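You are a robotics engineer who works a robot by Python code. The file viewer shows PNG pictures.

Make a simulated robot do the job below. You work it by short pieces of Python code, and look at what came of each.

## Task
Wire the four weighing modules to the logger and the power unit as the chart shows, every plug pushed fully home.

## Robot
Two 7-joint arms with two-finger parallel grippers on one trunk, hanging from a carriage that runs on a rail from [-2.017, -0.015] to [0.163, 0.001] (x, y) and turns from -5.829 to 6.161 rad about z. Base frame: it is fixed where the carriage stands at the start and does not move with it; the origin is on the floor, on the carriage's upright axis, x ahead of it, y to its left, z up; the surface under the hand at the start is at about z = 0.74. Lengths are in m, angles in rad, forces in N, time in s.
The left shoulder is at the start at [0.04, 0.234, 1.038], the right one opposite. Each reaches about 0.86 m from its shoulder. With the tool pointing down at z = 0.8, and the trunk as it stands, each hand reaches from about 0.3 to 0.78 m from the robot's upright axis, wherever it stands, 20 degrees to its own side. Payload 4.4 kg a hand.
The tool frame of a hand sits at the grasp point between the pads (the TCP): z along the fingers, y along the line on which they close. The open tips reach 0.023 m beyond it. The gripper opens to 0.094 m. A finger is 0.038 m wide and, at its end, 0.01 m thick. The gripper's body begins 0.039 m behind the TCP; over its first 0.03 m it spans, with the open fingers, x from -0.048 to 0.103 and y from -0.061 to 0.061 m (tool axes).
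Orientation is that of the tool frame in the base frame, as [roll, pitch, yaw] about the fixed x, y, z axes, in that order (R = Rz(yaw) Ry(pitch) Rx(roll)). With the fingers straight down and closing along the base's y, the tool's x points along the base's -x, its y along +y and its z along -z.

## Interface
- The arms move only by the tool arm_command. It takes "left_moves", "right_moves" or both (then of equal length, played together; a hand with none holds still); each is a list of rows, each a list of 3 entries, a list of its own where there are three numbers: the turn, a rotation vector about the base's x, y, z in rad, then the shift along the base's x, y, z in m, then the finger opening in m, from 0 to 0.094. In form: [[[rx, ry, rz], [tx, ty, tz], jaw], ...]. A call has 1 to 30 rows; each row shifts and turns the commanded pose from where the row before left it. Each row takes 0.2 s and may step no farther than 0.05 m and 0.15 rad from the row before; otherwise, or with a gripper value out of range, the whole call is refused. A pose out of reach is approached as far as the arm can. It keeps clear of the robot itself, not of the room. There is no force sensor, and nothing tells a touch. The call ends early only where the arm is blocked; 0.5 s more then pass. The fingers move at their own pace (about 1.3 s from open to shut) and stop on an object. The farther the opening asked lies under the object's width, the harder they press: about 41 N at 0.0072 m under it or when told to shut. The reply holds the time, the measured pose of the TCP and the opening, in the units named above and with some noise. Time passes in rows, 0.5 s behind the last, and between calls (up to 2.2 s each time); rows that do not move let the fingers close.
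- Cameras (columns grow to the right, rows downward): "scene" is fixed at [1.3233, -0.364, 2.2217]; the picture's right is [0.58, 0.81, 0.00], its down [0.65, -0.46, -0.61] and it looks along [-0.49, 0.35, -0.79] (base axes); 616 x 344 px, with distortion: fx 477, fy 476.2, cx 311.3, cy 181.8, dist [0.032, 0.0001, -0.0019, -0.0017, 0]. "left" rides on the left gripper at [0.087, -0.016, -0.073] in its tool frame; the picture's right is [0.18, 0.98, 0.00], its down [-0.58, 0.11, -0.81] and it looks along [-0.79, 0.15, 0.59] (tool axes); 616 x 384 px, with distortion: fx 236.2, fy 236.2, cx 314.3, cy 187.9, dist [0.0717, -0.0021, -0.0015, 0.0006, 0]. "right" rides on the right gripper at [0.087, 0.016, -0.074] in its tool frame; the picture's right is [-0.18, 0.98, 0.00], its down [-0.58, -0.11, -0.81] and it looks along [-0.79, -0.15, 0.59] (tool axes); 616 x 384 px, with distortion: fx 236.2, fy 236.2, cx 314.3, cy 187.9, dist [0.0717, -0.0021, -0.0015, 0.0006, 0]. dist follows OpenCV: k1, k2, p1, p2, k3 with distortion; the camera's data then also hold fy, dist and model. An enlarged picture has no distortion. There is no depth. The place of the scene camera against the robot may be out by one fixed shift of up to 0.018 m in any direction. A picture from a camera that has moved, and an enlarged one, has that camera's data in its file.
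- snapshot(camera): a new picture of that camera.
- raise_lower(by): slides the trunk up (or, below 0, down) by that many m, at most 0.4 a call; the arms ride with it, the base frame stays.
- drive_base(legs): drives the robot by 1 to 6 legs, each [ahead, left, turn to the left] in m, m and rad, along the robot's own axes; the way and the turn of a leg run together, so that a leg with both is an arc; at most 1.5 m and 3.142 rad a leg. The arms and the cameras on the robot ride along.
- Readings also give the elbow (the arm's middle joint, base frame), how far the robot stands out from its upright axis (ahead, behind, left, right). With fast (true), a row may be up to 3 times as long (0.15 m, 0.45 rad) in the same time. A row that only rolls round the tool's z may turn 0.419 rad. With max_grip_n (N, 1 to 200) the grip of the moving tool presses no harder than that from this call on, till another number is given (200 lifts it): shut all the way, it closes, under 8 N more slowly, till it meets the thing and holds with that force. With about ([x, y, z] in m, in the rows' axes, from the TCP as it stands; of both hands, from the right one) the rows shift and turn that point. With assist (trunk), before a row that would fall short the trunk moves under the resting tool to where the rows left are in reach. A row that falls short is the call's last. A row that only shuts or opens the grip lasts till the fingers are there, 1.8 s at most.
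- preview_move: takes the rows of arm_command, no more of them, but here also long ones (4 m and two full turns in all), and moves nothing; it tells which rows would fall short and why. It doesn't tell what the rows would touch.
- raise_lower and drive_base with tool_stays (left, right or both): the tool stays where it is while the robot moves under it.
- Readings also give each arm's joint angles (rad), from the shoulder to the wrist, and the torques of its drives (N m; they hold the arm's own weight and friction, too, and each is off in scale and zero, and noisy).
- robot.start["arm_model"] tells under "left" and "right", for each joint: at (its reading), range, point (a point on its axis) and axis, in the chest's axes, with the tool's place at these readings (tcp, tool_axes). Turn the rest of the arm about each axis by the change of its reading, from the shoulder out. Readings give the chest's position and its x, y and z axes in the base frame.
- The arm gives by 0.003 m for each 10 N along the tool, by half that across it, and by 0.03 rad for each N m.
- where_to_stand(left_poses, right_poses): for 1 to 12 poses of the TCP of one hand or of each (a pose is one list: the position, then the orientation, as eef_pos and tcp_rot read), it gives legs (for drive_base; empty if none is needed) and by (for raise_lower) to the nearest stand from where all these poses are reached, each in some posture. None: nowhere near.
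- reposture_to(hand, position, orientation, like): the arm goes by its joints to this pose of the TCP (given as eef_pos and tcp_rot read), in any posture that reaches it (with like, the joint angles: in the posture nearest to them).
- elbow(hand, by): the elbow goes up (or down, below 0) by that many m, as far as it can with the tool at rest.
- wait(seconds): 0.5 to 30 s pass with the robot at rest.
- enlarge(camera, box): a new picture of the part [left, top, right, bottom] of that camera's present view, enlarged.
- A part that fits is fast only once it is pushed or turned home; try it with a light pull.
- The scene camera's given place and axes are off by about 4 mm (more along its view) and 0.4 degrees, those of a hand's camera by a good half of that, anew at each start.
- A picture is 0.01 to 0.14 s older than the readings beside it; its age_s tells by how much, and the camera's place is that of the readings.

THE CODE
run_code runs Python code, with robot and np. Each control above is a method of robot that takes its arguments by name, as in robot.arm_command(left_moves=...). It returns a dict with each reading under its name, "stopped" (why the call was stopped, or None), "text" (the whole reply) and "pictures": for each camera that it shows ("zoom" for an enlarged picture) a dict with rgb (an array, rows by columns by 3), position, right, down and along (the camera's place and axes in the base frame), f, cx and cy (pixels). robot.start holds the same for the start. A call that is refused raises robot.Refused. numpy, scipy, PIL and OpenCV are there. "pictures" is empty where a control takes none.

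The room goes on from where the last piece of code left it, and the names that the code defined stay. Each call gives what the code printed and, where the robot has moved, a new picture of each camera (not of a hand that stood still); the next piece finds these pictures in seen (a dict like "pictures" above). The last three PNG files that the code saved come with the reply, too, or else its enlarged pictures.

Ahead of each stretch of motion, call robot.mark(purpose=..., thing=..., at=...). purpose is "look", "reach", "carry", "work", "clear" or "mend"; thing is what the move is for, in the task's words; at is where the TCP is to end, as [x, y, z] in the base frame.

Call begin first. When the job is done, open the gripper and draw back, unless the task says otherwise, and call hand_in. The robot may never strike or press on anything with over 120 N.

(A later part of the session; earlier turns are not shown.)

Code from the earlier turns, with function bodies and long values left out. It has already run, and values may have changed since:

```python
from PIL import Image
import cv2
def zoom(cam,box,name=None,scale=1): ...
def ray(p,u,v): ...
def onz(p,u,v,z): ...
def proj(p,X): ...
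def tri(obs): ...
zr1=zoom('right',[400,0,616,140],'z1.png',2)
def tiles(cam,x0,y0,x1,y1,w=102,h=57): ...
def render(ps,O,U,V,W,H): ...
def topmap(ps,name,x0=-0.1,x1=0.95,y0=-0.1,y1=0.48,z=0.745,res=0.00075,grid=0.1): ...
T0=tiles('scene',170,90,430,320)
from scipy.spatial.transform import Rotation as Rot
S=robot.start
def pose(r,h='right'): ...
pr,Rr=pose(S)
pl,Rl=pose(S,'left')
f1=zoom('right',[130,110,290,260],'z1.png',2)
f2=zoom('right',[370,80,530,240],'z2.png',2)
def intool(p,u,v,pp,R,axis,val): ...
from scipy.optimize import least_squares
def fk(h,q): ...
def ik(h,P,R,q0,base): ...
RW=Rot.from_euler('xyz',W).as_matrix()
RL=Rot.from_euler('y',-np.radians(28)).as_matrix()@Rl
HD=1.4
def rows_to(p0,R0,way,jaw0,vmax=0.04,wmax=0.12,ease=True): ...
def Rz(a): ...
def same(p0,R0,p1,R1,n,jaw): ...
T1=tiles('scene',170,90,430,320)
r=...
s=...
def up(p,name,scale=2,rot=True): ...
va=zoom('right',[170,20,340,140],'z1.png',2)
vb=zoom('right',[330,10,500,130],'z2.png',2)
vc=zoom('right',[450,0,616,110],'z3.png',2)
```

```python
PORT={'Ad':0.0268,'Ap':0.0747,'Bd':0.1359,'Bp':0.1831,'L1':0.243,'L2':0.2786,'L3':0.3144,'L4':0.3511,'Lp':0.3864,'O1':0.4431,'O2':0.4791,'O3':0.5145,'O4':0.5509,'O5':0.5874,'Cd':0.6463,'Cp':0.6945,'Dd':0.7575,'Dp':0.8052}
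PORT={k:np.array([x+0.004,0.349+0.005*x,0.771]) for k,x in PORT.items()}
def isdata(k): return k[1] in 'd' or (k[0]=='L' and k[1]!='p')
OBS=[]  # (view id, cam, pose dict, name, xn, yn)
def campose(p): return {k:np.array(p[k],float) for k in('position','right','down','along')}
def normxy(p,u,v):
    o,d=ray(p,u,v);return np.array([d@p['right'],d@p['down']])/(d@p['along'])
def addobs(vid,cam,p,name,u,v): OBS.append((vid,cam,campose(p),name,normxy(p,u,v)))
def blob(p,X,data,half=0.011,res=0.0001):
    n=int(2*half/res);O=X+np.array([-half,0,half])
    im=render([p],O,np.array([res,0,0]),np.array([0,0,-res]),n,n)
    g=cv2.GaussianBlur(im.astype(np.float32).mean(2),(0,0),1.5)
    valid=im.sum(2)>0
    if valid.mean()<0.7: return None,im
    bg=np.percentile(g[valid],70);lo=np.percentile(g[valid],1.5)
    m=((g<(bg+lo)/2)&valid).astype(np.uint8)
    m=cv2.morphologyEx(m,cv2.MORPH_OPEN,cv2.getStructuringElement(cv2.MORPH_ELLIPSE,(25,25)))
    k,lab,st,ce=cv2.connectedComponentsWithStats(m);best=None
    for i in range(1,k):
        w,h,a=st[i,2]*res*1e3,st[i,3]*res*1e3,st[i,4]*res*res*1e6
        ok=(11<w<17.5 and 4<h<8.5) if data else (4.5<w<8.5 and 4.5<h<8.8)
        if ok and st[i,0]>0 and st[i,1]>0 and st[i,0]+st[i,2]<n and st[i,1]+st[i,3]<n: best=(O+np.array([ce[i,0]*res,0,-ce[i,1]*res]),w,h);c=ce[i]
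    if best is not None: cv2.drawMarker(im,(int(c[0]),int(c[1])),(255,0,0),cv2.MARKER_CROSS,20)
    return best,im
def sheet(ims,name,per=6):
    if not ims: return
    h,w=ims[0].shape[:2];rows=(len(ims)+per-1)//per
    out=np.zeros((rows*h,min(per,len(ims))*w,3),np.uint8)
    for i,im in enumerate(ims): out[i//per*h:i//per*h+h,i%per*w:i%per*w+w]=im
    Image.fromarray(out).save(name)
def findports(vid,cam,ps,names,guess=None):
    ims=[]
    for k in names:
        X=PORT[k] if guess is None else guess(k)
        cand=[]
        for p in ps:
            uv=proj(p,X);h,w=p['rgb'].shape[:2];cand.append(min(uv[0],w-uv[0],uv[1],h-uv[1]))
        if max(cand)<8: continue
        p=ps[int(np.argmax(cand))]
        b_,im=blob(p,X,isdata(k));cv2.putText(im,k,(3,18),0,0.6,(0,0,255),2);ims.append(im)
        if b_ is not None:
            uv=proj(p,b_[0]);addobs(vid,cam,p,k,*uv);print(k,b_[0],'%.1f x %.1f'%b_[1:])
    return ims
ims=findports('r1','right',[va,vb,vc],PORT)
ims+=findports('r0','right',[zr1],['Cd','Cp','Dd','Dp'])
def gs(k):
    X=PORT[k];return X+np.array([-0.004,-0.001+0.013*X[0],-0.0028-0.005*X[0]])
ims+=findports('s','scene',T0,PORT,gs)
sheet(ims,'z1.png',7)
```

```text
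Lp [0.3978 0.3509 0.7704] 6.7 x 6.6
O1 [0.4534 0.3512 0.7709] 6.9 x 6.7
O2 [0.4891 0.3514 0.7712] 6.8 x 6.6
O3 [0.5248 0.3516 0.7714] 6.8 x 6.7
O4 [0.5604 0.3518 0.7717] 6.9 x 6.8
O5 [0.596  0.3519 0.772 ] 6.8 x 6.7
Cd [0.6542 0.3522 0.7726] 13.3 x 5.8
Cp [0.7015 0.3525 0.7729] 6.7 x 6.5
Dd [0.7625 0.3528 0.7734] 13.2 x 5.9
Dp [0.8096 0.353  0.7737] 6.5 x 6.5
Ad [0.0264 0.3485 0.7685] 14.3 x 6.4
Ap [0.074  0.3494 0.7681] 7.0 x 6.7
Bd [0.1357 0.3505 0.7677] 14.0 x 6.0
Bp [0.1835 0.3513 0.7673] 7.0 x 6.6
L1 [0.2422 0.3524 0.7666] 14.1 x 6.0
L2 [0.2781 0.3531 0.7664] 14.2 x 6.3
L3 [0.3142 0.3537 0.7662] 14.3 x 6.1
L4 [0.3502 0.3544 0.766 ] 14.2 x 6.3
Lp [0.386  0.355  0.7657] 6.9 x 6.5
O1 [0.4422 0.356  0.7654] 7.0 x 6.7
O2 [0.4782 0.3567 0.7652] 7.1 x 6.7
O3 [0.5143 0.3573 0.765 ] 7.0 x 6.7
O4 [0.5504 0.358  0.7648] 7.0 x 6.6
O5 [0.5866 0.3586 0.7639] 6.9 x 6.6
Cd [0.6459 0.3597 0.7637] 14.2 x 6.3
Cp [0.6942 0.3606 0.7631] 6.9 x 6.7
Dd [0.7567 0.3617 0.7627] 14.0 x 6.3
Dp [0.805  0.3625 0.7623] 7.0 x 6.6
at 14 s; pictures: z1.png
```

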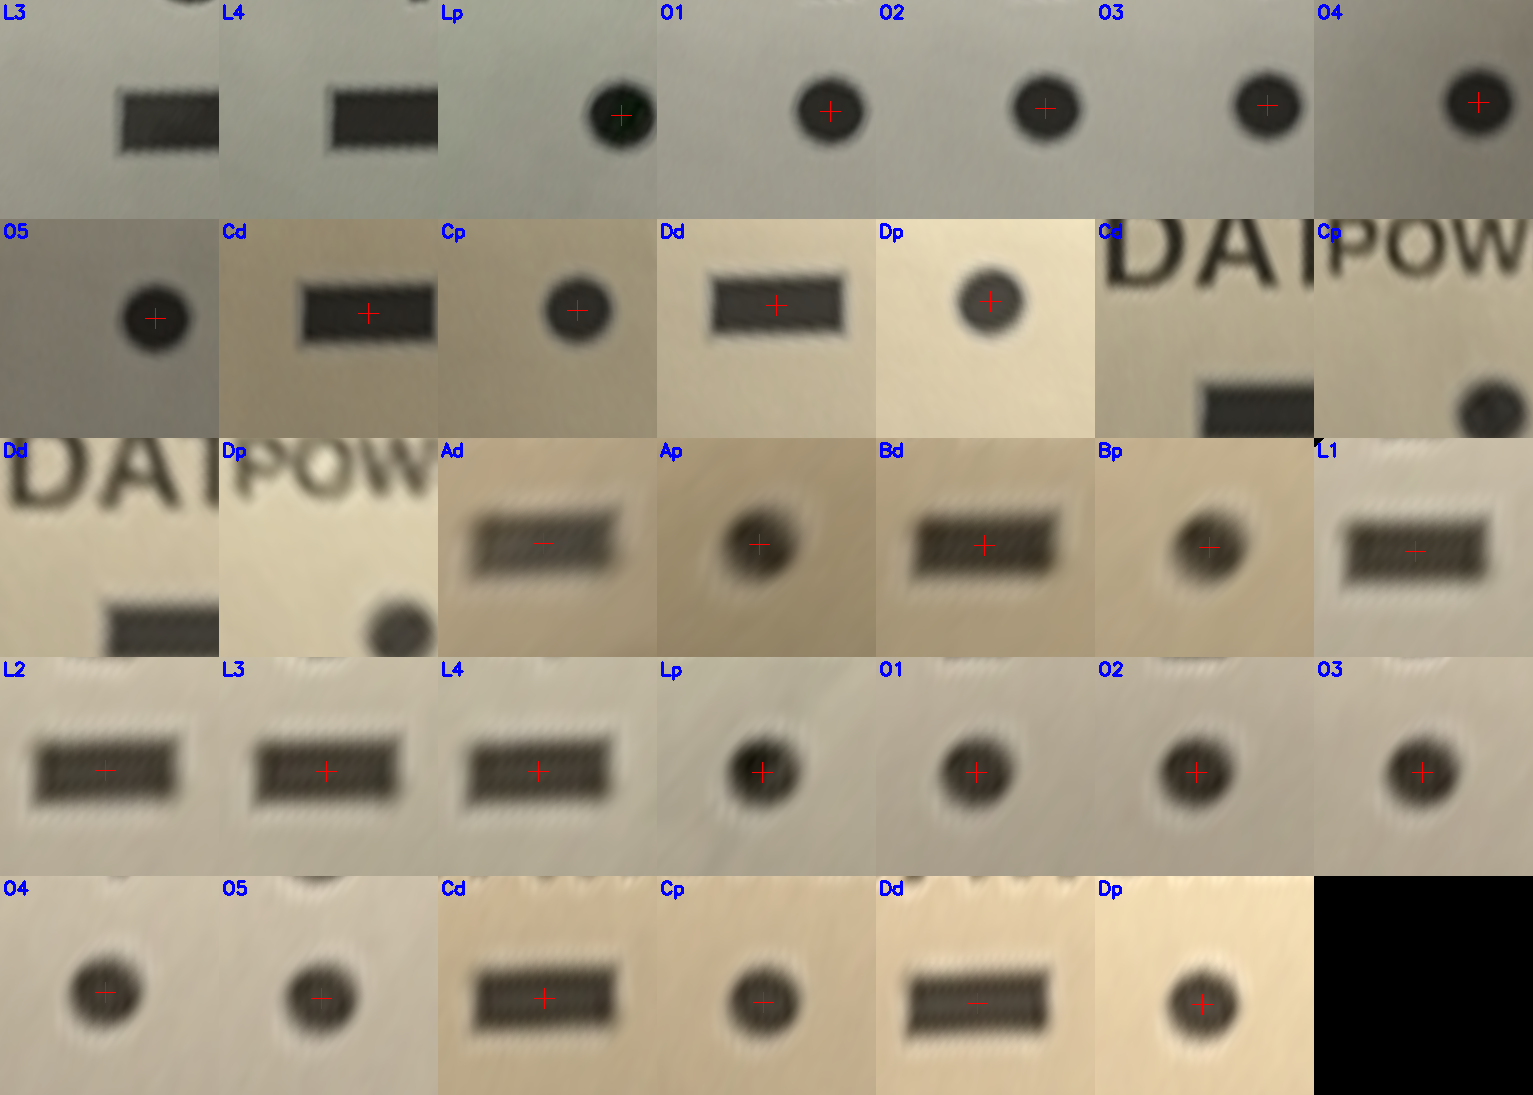

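```python
def g0(k): return PORT[k]+np.array([0.006,0,-0.009])
findports('r0','right',[zr1],['Cd','Cp','Dd','Dp'],g0)
findports('r1','right',[vc],['L3','L4'],lambda k:PORT[k]+np.array([0.007,0,0]))
CAL={c:np.zeros(6) for c in('scene','right','left')}
VN={}
PTS={}   # free landmarks
def corr(p,cam,vid=None,cal=None,vn=None):
    c=(CAL[cam] if cal is None else cal).copy()
    if vn is not None: c=c+vn
    elif vid in VN: c=c+VN[vid]
    R=np.stack([p['right'],p['down'],p['along']],1)
    U,_,Vt=np.linalg.svd(R);R=U@Vt
    R2=R@Rot.from_rotvec(c[3:]).as_matrix()
    q=dict(p);q['position']=p['position']+R@c[:3];q['right'],q['down'],q['along']=R2.T
    return q
UNIT={k:('O' if k[0]=='O' else k[0]) for k in PORT}
def BA(sv=(0.0004,0.001),verbose=True):
    global LINE
    names=list(PORT);cams=list(CAL);vids=sorted({o[0] for o in OBS if o[1]!='scene'});fr=list(PTS)
    x0=np.r_[np.concatenate([PORT[k] for k in names]),np.concatenate([CAL[c] for c in cams]),np.concatenate([VN.get(v,np.zeros(6)) for v in vids]),[0.35,0.007,0.77],np.concatenate([PTS[k] for k in fr]) if fr else []]
    n1=3*len(names);n2=n1+18;n3=n2+6*len(vids)
    groups={}
    for o in OBS: groups.setdefault((o[0],o[1]),[]).append(o)
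    alln=names+fr
    G=[(v,c,os_[0][2],np.array([alln.index(o[3]) for o in os_]),np.array([o[4] for o in os_])) for (v,c),os_ in groups.items()]
    def res(x,full=True):
        P=x[:n1].reshape(-1,3);C=x[n1:n2].reshape(3,6);V=x[n2:n3].reshape(-1,6);y0,s,z0=x[n3:n3+3]
        A=np.vstack([P,x[n3+3:].reshape(-1,3)])
        out=[];per={}
        for v,c,p,idx,xy in G:
            q=corr(p,c,cal=C[cams.index(c)],vn=V[vids.index(v)] if c!='scene' else np.zeros(6))
            X=A[idx]-q['position'];zz=X@q['along']
            e=np.stack([X@q['right']/zz,X@q['down']/zz],1)-xy
            per[v]=np.abs(e*zz[:,None]).max()
            sig=np.where(idx<len(names),1,3)[:,None]*(0.00012 if c=='scene' else 0.0005)
            out.append((e/sig).ravel())
        if not full: return per
        out.append((P[:,1]-y0-s*P[:,0])/0.0003);out.append((P[:,2]-z0)/0.0002)
        out.append((C[0]/np.array([.012,.012,.012,.007,.007,.007])));out.append((C[1:]/np.array([.002,.002,.003,.004,.004,.004])).ravel())
        out.append((V/np.array([sv[0]]*3+[sv[1]]*3)).ravel())
        return np.concatenate(out)
    s=least_squares(res,x0,x_scale=0.001,loss='soft_l1',f_scale=2.0);x=s.x
    for i,k in enumerate(names): PORT[k]=x[3*i:3*i+3]
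    for i,c in enumerate(cams): CAL[c]=x[n1+6*i:n1+6*i+6]
    for i,v in enumerate(vids): VN[v]=x[n2+6*i:n2+6*i+6]
    for i,k in enumerate(fr): PTS[k]=x[n3+3+3*i:n3+6+3*i]
    LINE=x[n3:n3+3]
    if verbose:
        sd=np.sqrt(np.diag(np.linalg.pinv(s.jac.T@s.jac)))
        print('cost',round(s.cost,1),'line',LINE,'sd',sd[n3:n3+3]);print({c:np.round(v*1e3,1) for c,v in CAL.items()});print('sd right',np.round(sd[n1+6:n1+12]*1e3,1))
        pr_=res(x,False)
        for v in vids[-12:]: print(v,np.round(VN[v]*1e3,2),'maxres mm %.2f'%(pr_[v]*1e3))
BA()
for k in PORT: print(k,PORT[k])
```

```text
Cd [0.6568 0.3522 0.7626] 13.8 x 5.9
Cp [0.7053 0.3525 0.7625] 6.8 x 6.7
Dd [0.7679 0.3528 0.7624] 13.7 x 6.0
Dp [0.8164 0.353  0.7623] 6.6 x 6.5
L3 [0.3263 0.3506 0.7699] 13.6 x 6.2
L4 [0.3621 0.3508 0.7702] 13.6 x 6.1
cost 3.5 line [0.3462 0.0105 0.7695] sd [0.0024 0.004  0.0033]
{'scene': array([ 0.5,  4.4,  2.1,  0.5, -0.2,  3.4]), 'right': array([ 1.1, -0.9, -3.7, -2.3,  3.6,  1.5]), 'left': array([-0.,  0.,  0., -0.,  0.,  0.])}
sd right [1.1 2.  1.9 2.7 3.1 2.6]
r0 [ 0.05  0.05 -0.05 -0.3   0.5   0.06] maxres mm 0.09
r1 [-0.01 -0.08 -0.01  0.16 -0.29  0.03] maxres mm 0.06
Ad [0.0315 0.3465 0.7695]
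Ap [0.0794 0.347  0.7695]
Bd [0.1414 0.3477 0.7695]
Bp [0.1894 0.3482 0.7695]
L1 [0.2484 0.3488 0.7695]
L2 [0.2844 0.3492 0.7695]
L3 [0.3204 0.3496 0.7695]
L4 [0.3564 0.35   0.7695]
Lp [0.3923 0.3504 0.7695]
O1 [0.4485 0.351  0.7695]
O2 [0.4845 0.3514 0.7695]
O3 [0.5206 0.3517 0.7695]
O4 [0.5567 0.3521 0.7695]
O5 [0.5929 0.3524 0.7694]
Cd [0.6521 0.3531 0.7695]
Cp [0.7002 0.3536 0.7694]
Dd [0.7625 0.3542 0.7694]
Dp [0.8106 0.3547 0.7694]
at 14 s; pictures: none, as the robot has not moved
```

```python
def Rc_(p):
    R=np.stack([p['right'],p['down'],p['along']],1);U,_,Vt=np.linalg.svd(R);return U@Vt
MOUNT={'right':(np.array([0.087,0.016,-0.074]),Rr.T@Rc_(S['pictures']['right'])),'left':(np.array([0.087,-0.016,-0.073]),Rl.T@Rc_(S['pictures']['left']))}
def toolpose(p,h='right'):
    R=Rc_(p)@MOUNT[h][1].T;return p['position']-R@MOUNT[h][0],R
def now(h='right'): return toolpose(robot.snapshot(camera=h)['pictures'][h],h)
def RY(yaw): return Rz(yaw)@RW
def path(p0,R0,pts,R1,jaw,vmax=0.04,acc=0.014,blend=0.04,rspan=(0,1),jaw0=None,jaw_at=0.0,n=None,vend=None):
    P=[np.array(p0,float)]+[np.array(x,float) for x in pts]
    C=[P[0]]
    for i in range(1,len(P)-1):
        a,b_,c=P[i-1],P[i],P[i+1];la,lc=np.linalg.norm(a-b_),np.linalg.norm(c-b_)
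        da=min(blend,la*0.5);dc=min(blend,lc*0.5);A=b_+(a-b_)/la*da;B=b_+(c-b_)/lc*dc
        for t in np.linspace(0,1,12): C.append((1-t)**2*A+2*t*(1-t)*b_+t*t*B)
    C.append(P[-1]);C=np.array(C);s=np.r_[0,np.cumsum(np.linalg.norm(np.diff(C,axis=0),axis=1))];Lt=s[-1]
    rv=Rot.from_matrix(R1@R0.T).as_rotvec()
    def prof(n): 
        k=np.arange(n);return np.minimum(np.minimum((k+0.7)*acc,(n-k-0.3)*(acc if vend is None else vend)),vmax)
    if n is None:
        n=1
        while prof(n).sum()<Lt or np.linalg.norm(rv)*prof(n).max()/prof(n).sum()/(rspan[1]-rspan[0])>0.13: n+=1
    u=np.r_[0,np.cumsum(prof(n))];u/=u[-1]
    Q=np.stack([np.interp(u*Lt,s,C[:,i]) for i in range(3)],1) if Lt>1e-9 else np.tile(P[0],(n+1,1))
    w=np.clip((u-rspan[0])/(rspan[1]-rspan[0]),0,1)
    return [[(rv*(w[i+1]-w[i])).tolist(),(Q[i+1]-Q[i]).tolist(),float(jaw if (jaw0 is None or u[i]>=jaw_at) else jaw0)] for i in range(n)]
LOG=[]
CMD={'p':None,'R':None,'jaw':0.094}
CMD['p'],CMD['R']=now();print(CMD['p'],r['right_eef_pos'],now('left')[0],r['left_eef_pos'])
def run(rows,left=None,check=True,**kw):
    if check:
        t=robot.preview_move(right_moves=rows[:30],**({'left_moves':left} if left else {}))['text']
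        if 'every row is in reach' not in t: raise RuntimeError(t)
    r=robot.arm_command(right_moves=rows,**({'left_moves':left} if left else {}),**kw)
    for row in rows:
        CMD['p']=CMD['p']+np.array(row[1]);CMD['R']=Rot.from_rotvec(row[0]).as_matrix()@CMD['R'];CMD['jaw']=row[2]
    p,R=now()
    LOG.append((CMD['p'].copy(),CMD['R'].copy(),p,R,r))
    print('t',r['clock'],'stopped',r['stopped'],'cmd',CMD['p'],'cam-cmd mm',np.round((p-CMD['p'])*1e3,1),'rot mrad',np.round(Rot.from_matrix(R@CMD['R'].T).as_rotvec()*1e3,1),'eef-cam',np.round((np.array(r['right_eef_pos'])-p)*1e3,1),'w',r['right_gripper_width'])
    return r
def go(pts,R=None,jaw=None,run_kw={},**kw):
    rows=path(CMD['p'],CMD['R'],pts,CMD['R'] if R is None else R,CMD['jaw'] if jaw is None else jaw,**kw)
    return run(rows,**run_kw)
pl1,Rl1=now('left')
Lm=path(pl1,Rl1,[(-0.19,0.286,1.04)],RL,0.094,n=11)
Rm=path(CMD['p'],CMD['R'],[(0.610,0.245,0.84)],RY(np.radians(7)),0.032,n=11)
robot.mark(purpose='reach',thing='red lead, left plug',at=[0.605,0.265,0.763])
r=run(Rm,left=Lm);print(r['text'])
```

```text
[0.6242 0.2414 0.9882] [0.6227, 0.2433, 0.9887] [-0.0237  0.4261  1.0307] [-0.0244, 0.426, 1.029]
t 16.4 stopped None cmd [0.61  0.245 0.84 ] cam-cmd mm [-0.3  0.8  0.2] rot mrad [ 0.2  1.6 -0.9] eef-cam [0.8 1.1 1.2] w 0.0317
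clock: 16.4
left_eef_pos: [-0.1883, 0.2868, 1.0389]
left_tcp_rot: [3.138, 0.49, 3.138]
left_gripper_width: 0.0939
left_joint angles: [0.656, 1.944, -1.307, 2.436, 1.838, -0.663, -1.164]
left_joint torques: [2.7, 12.15, 6.09, 1.05, 0.2, 0.13, 0.04]
left_elbow: [-0.4322, 0.0843, 1.3772]
right_eef_pos: [0.6105, 0.2469, 0.8414]
right_tcp_rot: [-3.141, 0.002, -1.45]
right_gripper_width: 0.0317
right_joint angles: [1.145, 1.286, -2.004, 2.0, 1.009, -0.892, 0.651]
right_joint torques: [13.13, 6.52, 7.41, 2.34, 0.13, 0.11, -0.15]
right_elbow: [0.7604, 0.0536, 1.2192]
left joints allow a turn about the tool's z of: [1.745, -5.061]
right joints allow a turn about the tool's z of: [2.443, -3.84]
trunk travel left (down, up): [-0.425, 0.345]
robot x, y, heading: [0.1546, 0.0016, 1.4]
stands out: [0.376, 0.103, 0.666, 0.661]
chest position: [0.1567, 0.0003, 1.2865]
chest axes: [[0.1714, 0.9852, 0.0], [-0.9852, 0.1714, 0.0001], [0.0001, 0.0, 1.0]]
at 16 s; pictures: scene, right, left
```

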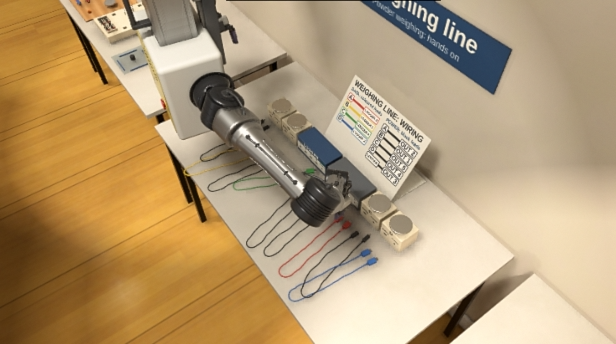

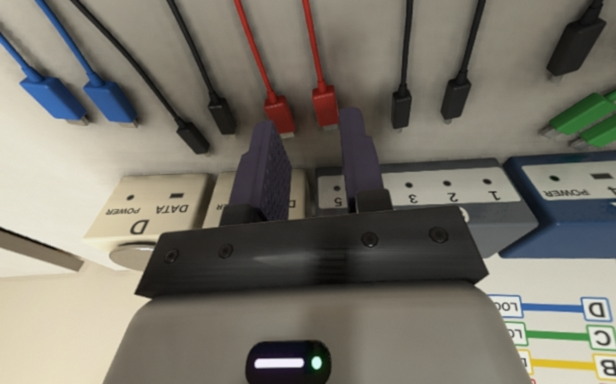

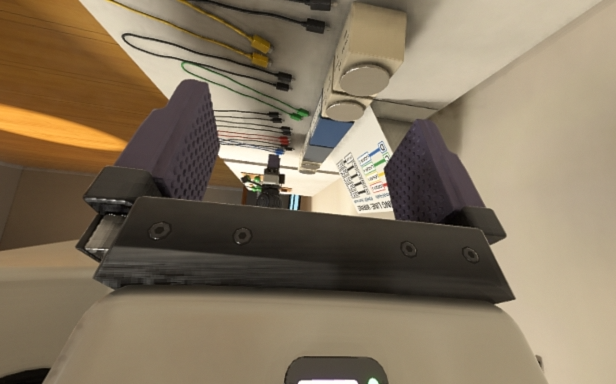

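```python
def zat(cam,X,k=6,full=None):
    """enlarged picture centred on world point X"""
    p=full if full is not None else robot.snapshot(camera=cam)['pictures'][cam]
    q=corr(p,cam);u,v=proj(q,X);H,Wd=p['rgb'].shape[:2];w,h=Wd/k,H/k
    if (np.array(X)-q['position'])@q['along']<=0 or not(0<u<Wd and 0<v<H): return None
    x0=np.clip(u-w/2,0,Wd-w);y0=np.clip(v-h/2,0,H-h)
    return zoom(cam,[int(x0),int(y0),int(min(Wd,np.ceil(x0+w))),int(min(H,np.ceil(y0+h)))])
def seeports(vid,cam,names,quiet=False):
    full=robot.snapshot(camera=cam)['pictures'][cam];ims=[];got=[]
    for k in names:
        p=zat(cam,PORT[k],5,full)
        if p is None: continue
        q=corr(p,cam,vid);b_,im=blob(q,PORT[k],isdata(k));cv2.putText(im,k,(3,18),0,0.6,(0,0,255),2);ims.append(im)
        if b_ is not None and np.linalg.norm(b_[0]-PORT[k])<0.006:
            addobs(vid,cam,p,k,*proj(q,b_[0]));got.append(k)
            if not quiet: print(k,np.round((b_[0]-PORT[k])*1e3,1),'%.1f x %.1f'%b_[1:])
    return ims
ims=seeports('r2','right',['Dp','Dd','O5','O3','O2','O1','Lp','L4'])
ims+=seeports('l2','left',['Ad','Ap','Bd','Bp','L1','L2','L3','L4'])
sheet(ims,'z1.png',6)
BA()
v2a=zat('right',[0.62,0.285,0.745],4);up(v2a,'z2.png')
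l2a=zat('left',[0.5,0.33,0.78],5);up(l2a,'z3.png')
```

```text
Dp [-2.5  0.   3.1] 6.6 x 6.7
Dd [-2.2  0.   3.1] 13.3 x 5.9
O5 [-1.   0.   3.1] 6.6 x 6.7
O3 [-0.3  0.   3.1] 6.8 x 6.8
O2 [-0.   0.   3.1] 6.8 x 6.7
O1 [0.2 0.  3.1] 6.8 x 6.7
Lp [0.8 0.  3.2] 6.7 x 6.6
L4 [1.1 0.  3.2] 13.6 x 5.9
Ap [-2.   0.  -0.3] 6.9 x 6.8
Bd [ 1.3  0.  -2.1] 14.3 x 6.7
Bp [ 4.6  0.  -3.5] 7.1 x 7.2
cost 10.4 line [0.3472 0.0077 0.7714] sd [0.0015 0.0028 0.0023]
{'scene': array([ 2.5,  7.5,  8.9,  3. , -1.5,  5.8]), 'right': array([ 1.6, -1.7, -4.7, -3.3,  2.5,  3.4]), 'left': array([-0.2,  0.8,  3.4, -1. ,  2.1, -0.2])}
sd right [0.8 1.8 1.6 2.3 2.4 1.8]
l2 [-0.01  0.03  0.05 -0.06  0.13 -0.01] maxres mm 0.11
r0 [ 0.   -0.01 -0.04 -0.01  0.14 -0.04] maxres mm 0.04
r1 [ 0.38  0.53 -0.03 -1.07  0.1   0.57] maxres mm 0.07
r2 [-0.31 -0.63 -0.    0.82 -0.09 -0.31] maxres mm 0.03
at 16 s; pictures: z1.png, z2.png, z3.png
```

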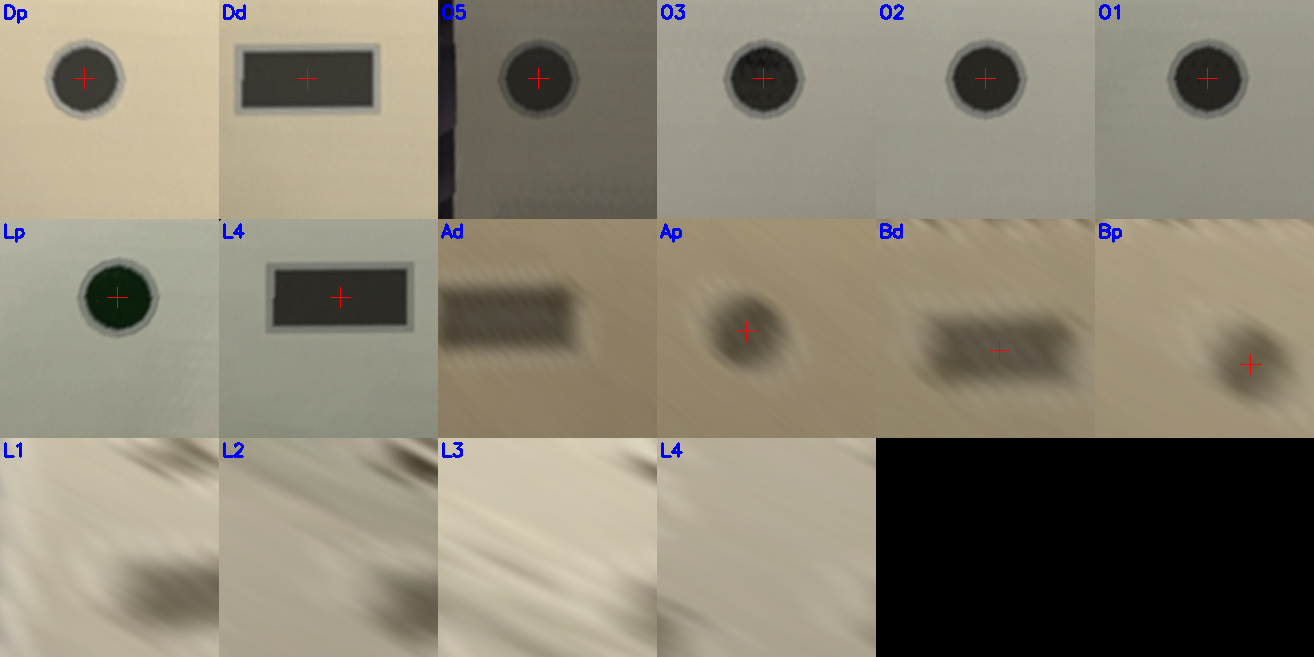

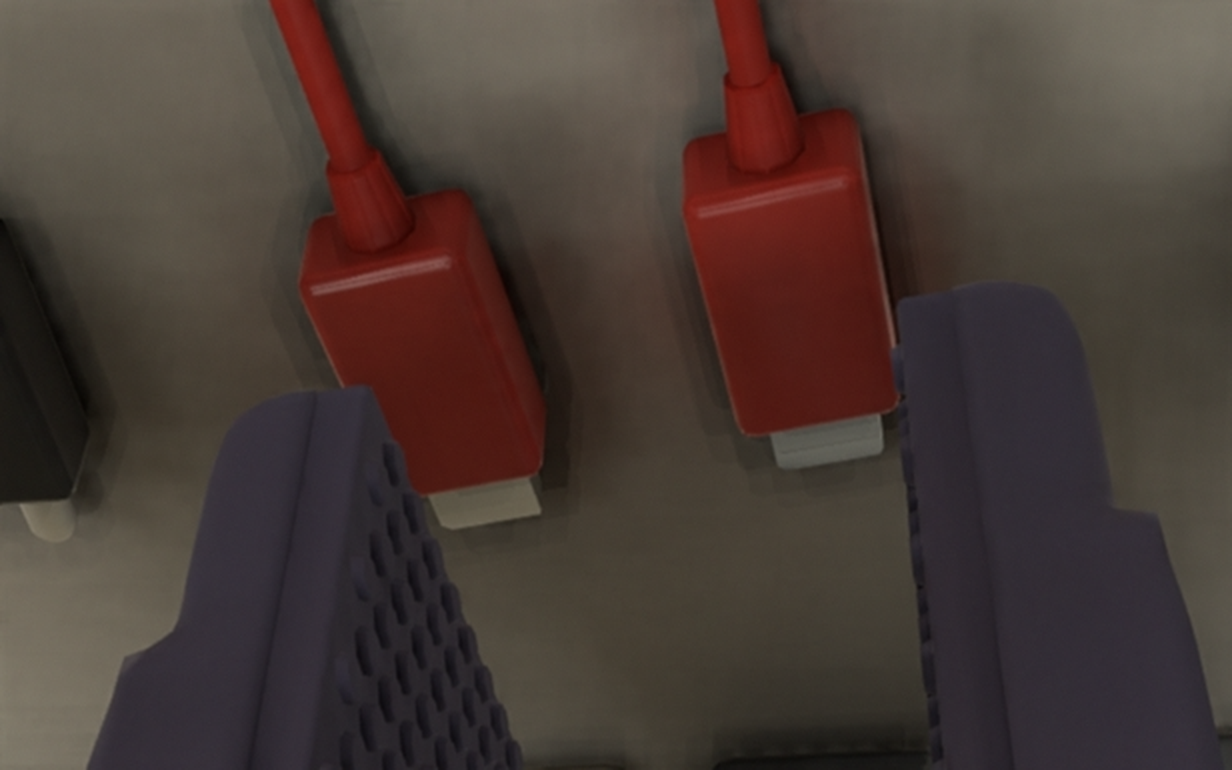

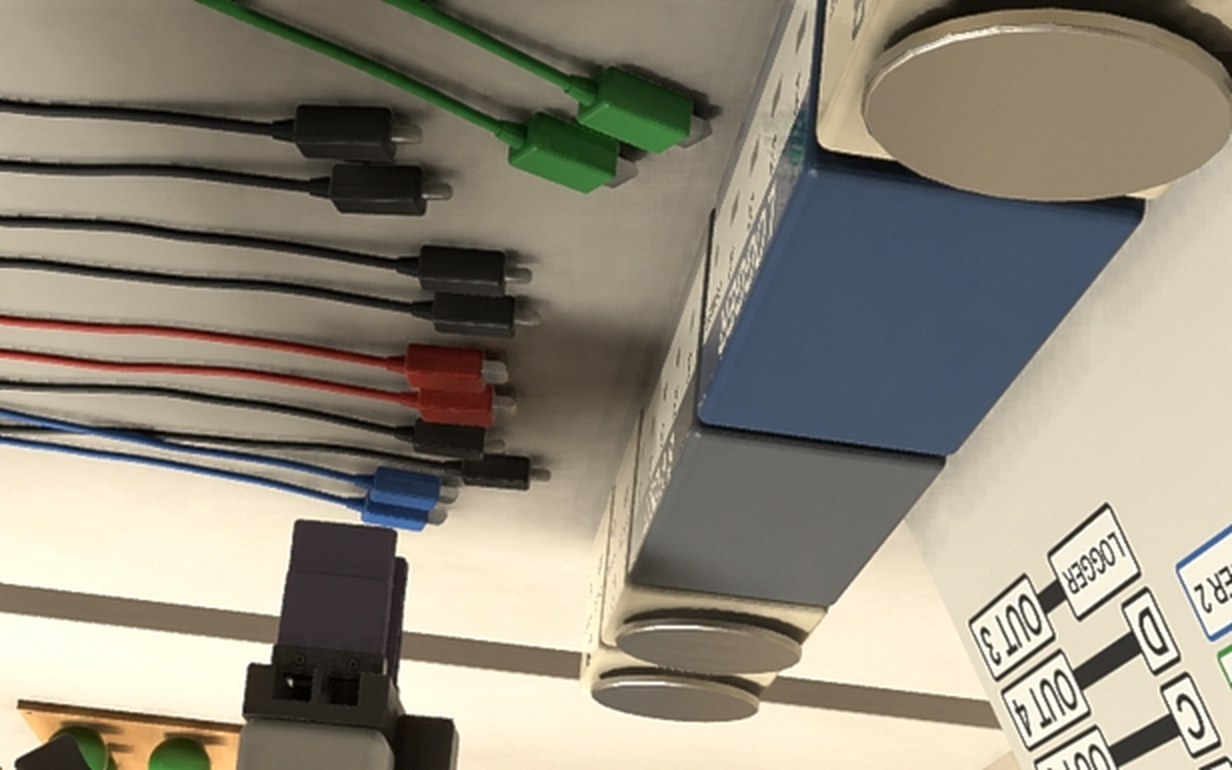

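```python
def camray(p,u,v):
    xy=normxy(p,u,v);d=np.r_[xy,1];return d/np.linalg.norm(d)
Rm_=MOUNT['right'][1]
ycam=Rm_.T@np.array([0,1,0.])
def fingerpt(a,b_,dy):
    # point at opening 1 (ray a) and shifted by dy along tool y (ray b)
    A=np.stack([a,-b_],1);t,*_=np.linalg.lstsq(A,-dy*ycam,rcond=None)
    X=a*t[0];return X,np.linalg.norm(X+dy*ycam-b_*t[1])
dy=(0.094-0.032)/2
for nm,(pa,ua,va_),(ub,vb_),sg in [('tipL',(f1,635,100),(372,388),1),('stepL',(f1,452,272),(125,660),1),('tipR',(f2,425,88),(900,300),-1),('stepR',(f2,640,215),(1157,516),-1)]:
    X,e=fingerpt(camray(pa,ua/2,va_/2),camray(v2a,ub/2,vb_/2),sg*dy)
    c=CAL['right']
    print(nm,'nominal',MOUNT['right'][0]+Rm_@X,'calibrated',MOUNT['right'][0]+Rm_@(c[:3]+Rot.from_rotvec(c[3:]).apply(X)),round(e*1e3,2))
p2,R2=now()
fz=zoom('right',[225,95,400,230],'z1.png',2)
lz=zat('left',[0.61,0.27,0.81],6);up(lz,'z2.png')
```

```text
tipL nominal [ 0.0153 -0.05    0.0243] calibrated [ 0.0193 -0.0472  0.0228] 0.07
stepL nominal [ 0.0159 -0.0622  0.0022] calibrated [ 0.02   -0.0595  0.0008] 0.04
tipR nominal [0.0147 0.0456 0.0254] calibrated [0.0188 0.0484 0.0236] 0.17
stepR nominal [0.0152 0.058  0.0032] calibrated [0.0193 0.0607 0.0014] 0.1
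at 16 s; pictures: z1.png, z2.png
```

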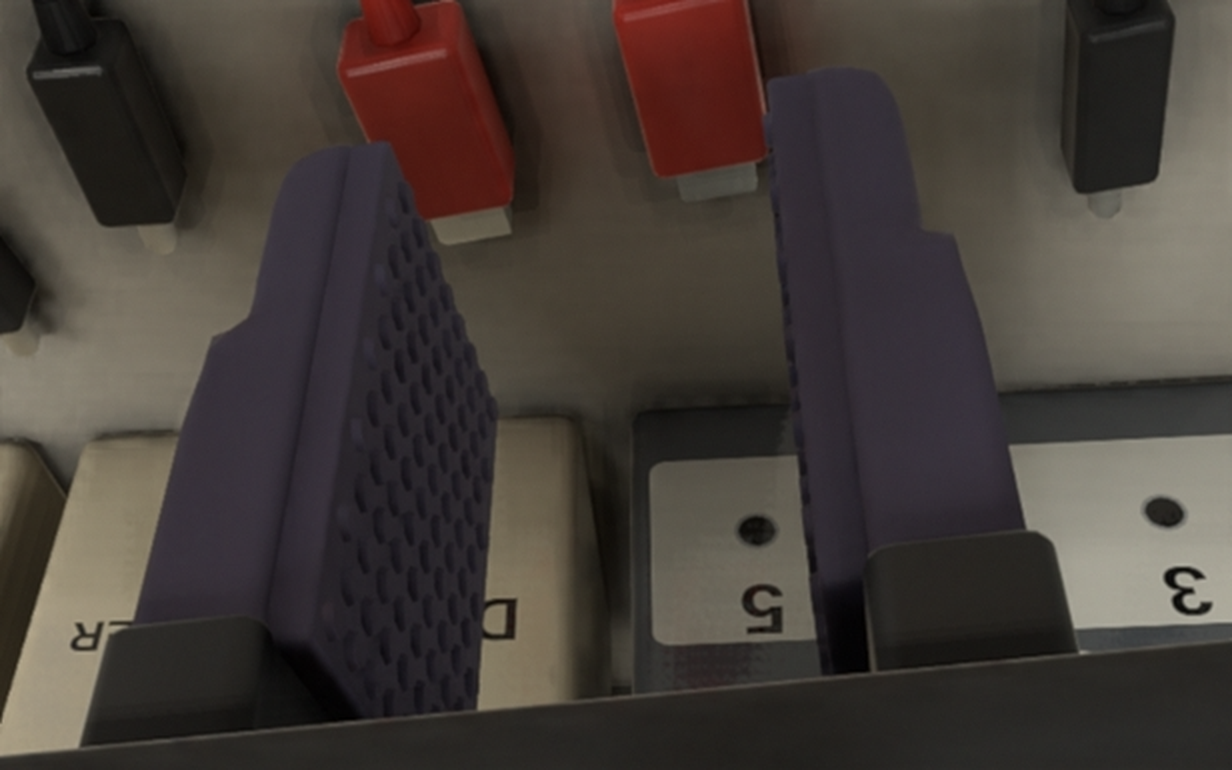

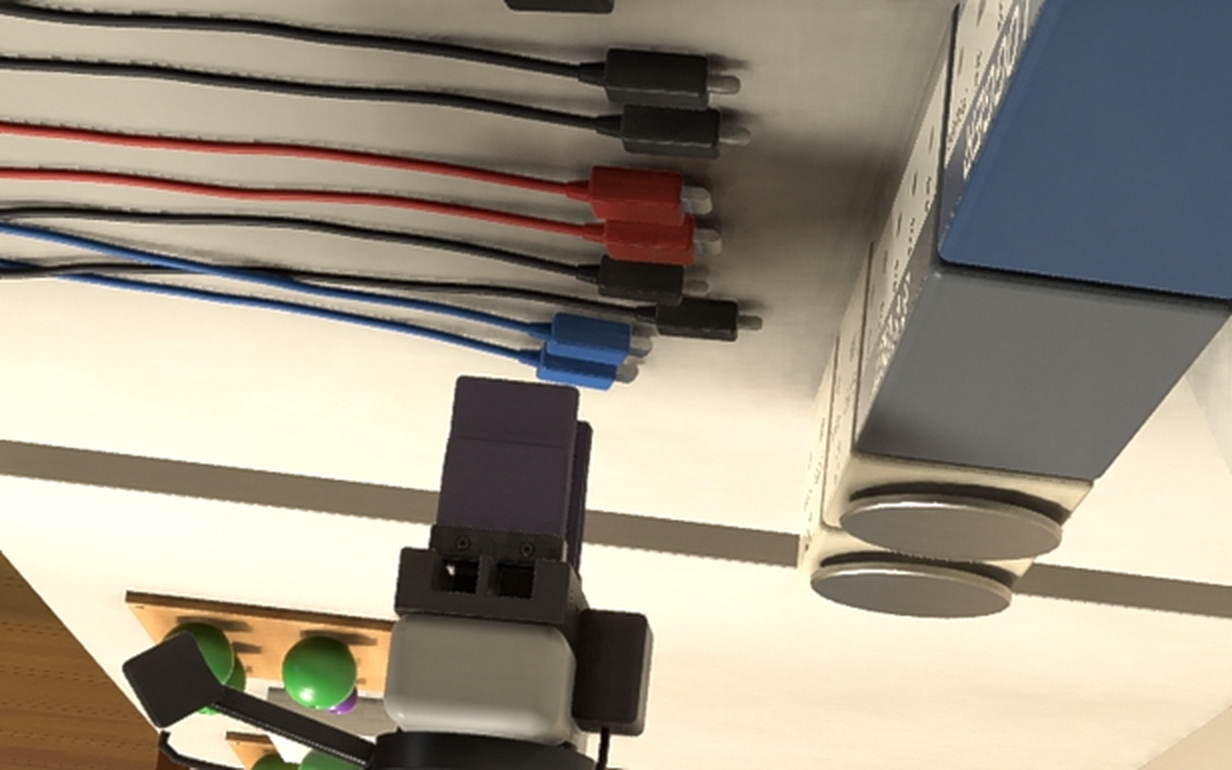

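```python
from scipy.spatial import ConvexHull
from scipy.ndimage import map_coordinates
def sph(n=60):
    i=np.arange(n)+.5;ph=np.arccos(1-2*i/n);th=np.pi*(1+5**.5)*i
    return np.stack([np.cos(th)*np.sin(ph),np.sin(th)*np.sin(ph),np.cos(ph)],1)
SP=sph(200)
CORN=np.array([[a,b_,c] for a in(-1,1) for b_ in(-1,1) for c in(-1,1)],float)
# plug frame: origin at centre of body's front face; x across, y along the plug (to the tip), z up
DIM={'d':dict(W=0.018,L=0.030,H=0.012,r=0.0015,sw=0.012,sh=0.0046,sl=0.009),'p':dict(W=0.012,L=0.030,H=0.012,r=0.0015,sw=0.0055,sh=0.0055,sl=0.009)}
def bodycore(D): return CORN*(np.array([D['W'],D['L'],D['H']])/2-D['r'])+np.array([0,-D['L']/2,0])
def bodypts(D): return (bodycore(D)[:,None]+D['r']*SP[None]).reshape(-1,3)
def bootpts():
    a=np.linspace(0,2*np.pi,16);c=np.stack([np.cos(a),0*a,np.sin(a)],1)
    return np.vstack([c*0.0038+[0,-0.030,0],c*0.003+[0,-0.040,0]])
def shellpts(kind):
    D=DIM[kind]
    if kind=='d': 
        q=np.array([[a,0,c] for a in(-1,1) for c in(-1,1)],float)
        return np.vstack([q*[D['sw']/2,0,D['sh']/2],q*[D['sw']/2,0,D['sh']/2]+[0,D['sl']-0.002,0],q*[D['sw']/2-0.0007,0,D['sh']/2-0.0007]+[0,D['sl'],0]])
    a=np.linspace(0,2*np.pi,24);c=np.stack([np.cos(a),0*a,np.sin(a)],1)
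    return np.vstack([c*D['sw']/2,c*D['sw']/2+[0,D['sl']-0.002,0],c*(D['sw']/2-0.0008)+[0,D['sl'],0]])
def hull(p,X):
    uv=proj(p,X);return uv[ConvexHull(uv).vertices]
def fingerboxes(pt,R,w):
    out=[]
    for sg in(-1,1):
        for (y0,y1,z0,z1,hx) in[(-0.0006,0.0105,0.0,0.0235,0.0195),(-0.0006,0.0145,-0.04,0.002,0.0195)]:
            B=np.array([[x,sg*(w/2+y),z] for x in(-hx,hx) for y in(y0,y1) for z in(z0,z1)]);out.append(B@R.T+pt)
    out.append(np.array([[x,y,z] for x in(-.027,.027) for y in(-.055,.055) for z in(-0.038,-0.06)])@R.T+pt)
    return out
def edges(p,pos,R,D,occl,win,step=4):
    h=hull(p,bodypts(D)@R.T+pos);img=cv2.GaussianBlur(p['rgb'].astype(np.float32),(0,0),0.8);img=np.sqrt(img+4)*16
    H,Wd=img.shape[:2];m=np.zeros((H,Wd),np.uint8)
    for o in occl: cv2.fillConvexPoly(m,np.round(hull(p,o)).astype(np.int32),1)
    m=cv2.dilate(m,np.ones((5,5),np.uint8))
    hh=np.vstack([h,h[:1]]);s=np.r_[0,np.cumsum(np.linalg.norm(np.diff(hh,axis=0),axis=1))];ss=np.arange(0,s[-1],step)
    def at(t): return np.stack([np.interp(t%s[-1],s,hh[:,i]) for i in(0,1)],1)
    Q=at(ss);T=at(ss+1.5)-at(ss-1.5);T/=np.linalg.norm(T,axis=1)[:,None];N=np.stack([T[:,1],-T[:,0]],1)
    N*=np.sign(((Q-h.mean(0))*N).sum(1))[:,None]
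    ts=np.arange(-win,win+.01,0.25);out=[]
    for q,n,t in zip(Q,N,T):
        if not(win+2<q[0]<Wd-win-3 and win+2<q[1]<H-win-3) or m[int(round(q[1])),int(round(q[0]))]: continue
        prof=np.mean([np.stack([map_coordinates(img[...,c],(q[None]+o*t+ts[:,None]*n)[:,::-1].T,order=1) for c in range(3)],1) for o in(-1,0,1)],0)
        g=np.linalg.norm(np.gradient(prof,axis=0),axis=1)*4;gw=g*np.exp(-0.5*(ts/(win*1.0))**2);i=int(np.argmax(gw))
        if g[i]>3 and 1<i<len(ts)-2: out.append((q+ts[i]*n,n,min(1,g[i]/15)))
    return out
def sil_res(p,pos,R,D,E):
    X=bodycore(D)@R.T+pos;c=(X-p['position'])@Rc_(p);out=np.zeros(len(E))
    if not len(E): return out
    Q=np.array([e[0] for e in E]);N=np.array([e[1] for e in E])
    # plane through the camera and the edge line; signed distance of the rounded box from it
    xn=(Q-[p['cx'],p['cy']])/p['f'];pl_=np.c_[N,-(N*xn).sum(1)];pl_/=np.linalg.norm(pl_,axis=1)[:,None]
    return ((pl_@c.T).max(1)+D['r'])*np.array([e[2] for e in E])
def draw(p,shapes,pts=(),scale=2):
    im=cv2.resize(p['rgb'],None,fx=scale,fy=scale,interpolation=cv2.INTER_CUBIC)
    im=(255*(im/255.)**0.7).astype(np.uint8)
    for X,col in shapes: cv2.polylines(im,[np.round(((hull(p,X)+.5)*scale-.5)*16).astype(np.int32)],True,col,1,cv2.LINE_AA,4)
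    for e in pts: cv2.circle(im,(int((e[0][0]+.5)*scale),int((e[0][1]+.5)*scale)),1,(255,255,0),-1)
    return im
def plugshapes(kind,pos,R): return [(bodypts(DIM[kind])@R.T+pos,(0,255,0)),(shellpts(kind)@R.T+pos,(0,255,255))]
def cropto(p,im,X,m=60,size=None,scale=2):
    uv=proj(p,X)*scale;a=np.maximum(uv.min(0)-m,0).astype(int);b_=(uv.max(0)+m).astype(int);c=im[a[1]:b_[1],a[0]:b_[0]]
    if size:
        k=size/max(c.shape[:2]);c=cv2.resize(c,None,fx=k,fy=k,interpolation=cv2.INTER_CUBIC);o=np.zeros((size,size,3),np.uint8);o[:c.shape[0],:c.shape[1]]=c[:size,:size];return o
    return c
def bestview(ps,X):
    def sc(p):
        uv=proj(p,X);h,w=p['rgb'].shape[:2];return min(uv[0],w-uv[0],uv[1],h-uv[1])
    return max(ps,key=sc)
v2b=zat('right',[0.52,0.285,0.745],4);v2c=zat('right',[0.70,0.295,0.745],4)
cv2a=corr(v2a,'right','r2')
for z in (0.748,0.752): print([onz(cv2a,u/2,v/2,z) for u,v in [(695,215),(855,180),(742,432),(897,405)]])
print(tri([(cv2a,820/2,422/2),(corr(vb,'right','r1'),145/2,193/2)]))
print(tri([(cv2a,487/2,486/2),(corr(va,'right','r1'),965/2,207/2)]))
```

```text
[array([0.6101, 0.2625, 0.748 ]), array([0.5943, 0.2597, 0.748 ]), array([0.6067, 0.2897, 0.748 ]), array([0.5897, 0.2872, 0.748 ])]
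[array([0.6099, 0.2599, 0.752 ]), array([0.5945, 0.2571, 0.752 ]), array([0.6066, 0.2864, 0.752 ]), array([0.59  , 0.2839, 0.752 ])]
(array([0.598 , 0.2881, 0.7489]), [np.float64(0.00017798997581721786), np.float64(0.0001779899758173255)])
(array([0.6368, 0.2943, 0.749 ]), [np.float64(0.0010264939624790726), np.float64(0.0010264939624788575)])
at 16 s; pictures: 104_zoom.png, 106_zoom.png
```

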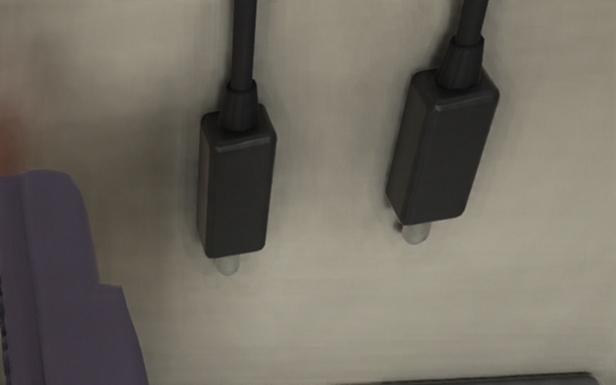

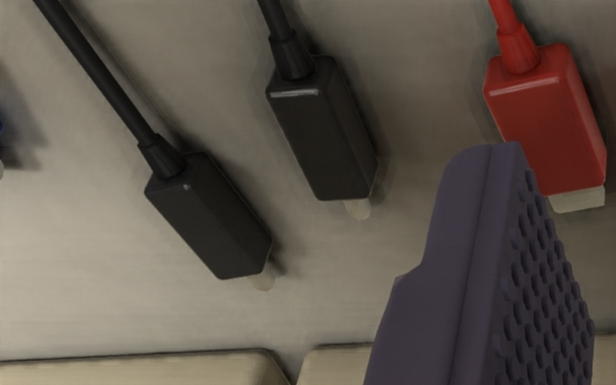

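```python
v2d=zat('right',[0.79,0.27,0.745],4)
ST1=[corr(p,'scene') for p in T1]
# plugs from the corrected scene map: (centre x,y, yaw deg, kind)
raw={'K0a':(0.012,0.303,7,'p'),'K0b':(0.054,0.303,0,'p'),'Ya':(0.121,0.21,-27,'d'),'Yb':(0.165,0.207,-12,'d'),'K1a':(0.204,0.26,-5,'p'),'K1b':(0.244,0.256,-4,'p'),'Ga':(0.357,0.32,-24,'d'),'Gb':(0.393,0.302,-26,'d'),'K2a':(0.40,0.235,17,'p'),'K2b':(0.44,0.248,17,'p'),'K3a':(0.497,0.278,8,'p'),'K3b':(0.537,0.284,8,'p'),'Ra':(0.599,0.277,8,'d'),'Rb':(0.639,0.283,8,'d'),'K4a':(0.688,0.28,0,'p'),'K4b':(0.724,0.305,10,'p'),'Ba':(0.769,0.265,-5,'d'),'Bb':(0.807,0.26,-4,'d')}
PL={}
ZT=0.738
for k,(x,y,a,kind) in raw.items():
    p=bestview(T1,np.array([x,y,0.745]));uv=proj(p,np.array([x,y,0.745]));X=onz(corr(p,'scene'),*uv,0.744)
    a=np.radians(a);PL[k]=dict(kind=kind,x=np.array([X[0]-0.015*np.sin(a),X[1]+0.015*np.cos(a),a]))
def plpose(k,x=None,zt=None,D=None):
    x=PL[k]['x'] if x is None else x;D=DIM[PL[k]['kind']] if D is None else D
    return np.array([x[0],x[1],(ZT if zt is None else zt)+D['H']/2]),Rz(x[2])
def ownocc(kind,pos,R): return [bootpts()@R.T+pos,shellpts(kind)@R.T+pos]
fb2=fingerboxes(p2,R2,0.032)
sets={'Ra':[v2a,vb],'Rb':[v2a,va],'K3a':[v2b],'K3b':[v2b,vb],'K4a':[v2c,va],'K4b':[v2c,va],'Ba':[v2d,va]}
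VW={k:[(corr(p,'right','r2' if any(p is q for q in(v2a,v2b,v2c,v2d)) else 'r1'),fb2 if any(p is q for q in(v2a,v2b,v2c,v2d)) else []) for p in v] for k,v in sets.items()}
for k in('Rb','K4a','K4b'): VW[k].append((corr(zr1,'right','r0'),[]))
for k in sets: VW[k].append((bestview(ST1,plpose(k)[0]),[]))
ks=list(sets)
for win in(10,6,3,2):
    EE={k:[edges(p,*plpose(k),DIM[PL[k]['kind']],oc+ownocc(PL[k]['kind'],*plpose(k)),win if p['f']<2000 else min(win,4),3) for p,oc in VW[k]] for k in ks}
    def res(x):
        Ds={'d':dict(DIM['d'],W=x[1],L=x[2],H=x[3]),'p':dict(DIM['p'],W=x[4],L=x[5],H=x[6])};out=[]
        for i,k in enumerate(ks):
            D=Ds[PL[k]['kind']];pos,R=plpose(k,x[7+3*i:10+3*i],x[0],D)
            for (p,_),E in zip(VW[k],EE[k]): out.append(sil_res(p,pos,R,D,E))
        return np.concatenate(out)*1e3
    x0=np.r_[ZT,[DIM[c][a] for c in'dp' for a in'WLH'],np.concatenate([PL[k]['x'] for k in ks])]
    s=least_squares(res,x0,loss='soft_l1',f_scale=0.2,x_scale=0.001);x=s.x;ZT=x[0]
    for j,(c,a) in enumerate([(c,a) for c in'dp' for a in'WLH']): DIM[c][a]=x[1+j]
    for i,k in enumerate(ks): PL[k]['x']=x[7+3*i:10+3*i]
    print(win,x[:7],np.median(np.abs(s.fun)))
ims=[]
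for k in ks:
    print(k,PL[k]['x'])
    for (p,_),E in zip(VW[k],EE[k]):
        sh=plugshapes(PL[k]['kind'],*plpose(k));ims.append(cropto(p,draw(p,sh),np.vstack([sh[0][0],sh[1][0]]),25,300))
sheet(ims[:20],'z1.png',5)
```

```text
10 [0.7384 0.0176 0.0293 0.0123 0.0123 0.0291 0.0126] 0.12881532388391287
6 [0.7385 0.0176 0.0294 0.0123 0.0124 0.0293 0.0123] 0.08941877653013616
3 [0.7386 0.0176 0.0294 0.0123 0.0124 0.0293 0.0123] 0.057788647318643235
2 [0.7385 0.0177 0.0293 0.0123 0.0124 0.0292 0.0124] 0.0466991989922582
Ra [0.5985 0.2873 0.1394]
Rb [0.6377 0.2935 0.1544]
K3a [0.4969 0.289  0.1496]
K3b [0.5367 0.2953 0.1388]
K4a [0.6884 0.2922 0.0031]
K4b [0.7224 0.3147 0.1544]
Ba [ 0.7705  0.2755 -0.1254]
at 16 s; pictures: z1.png
```

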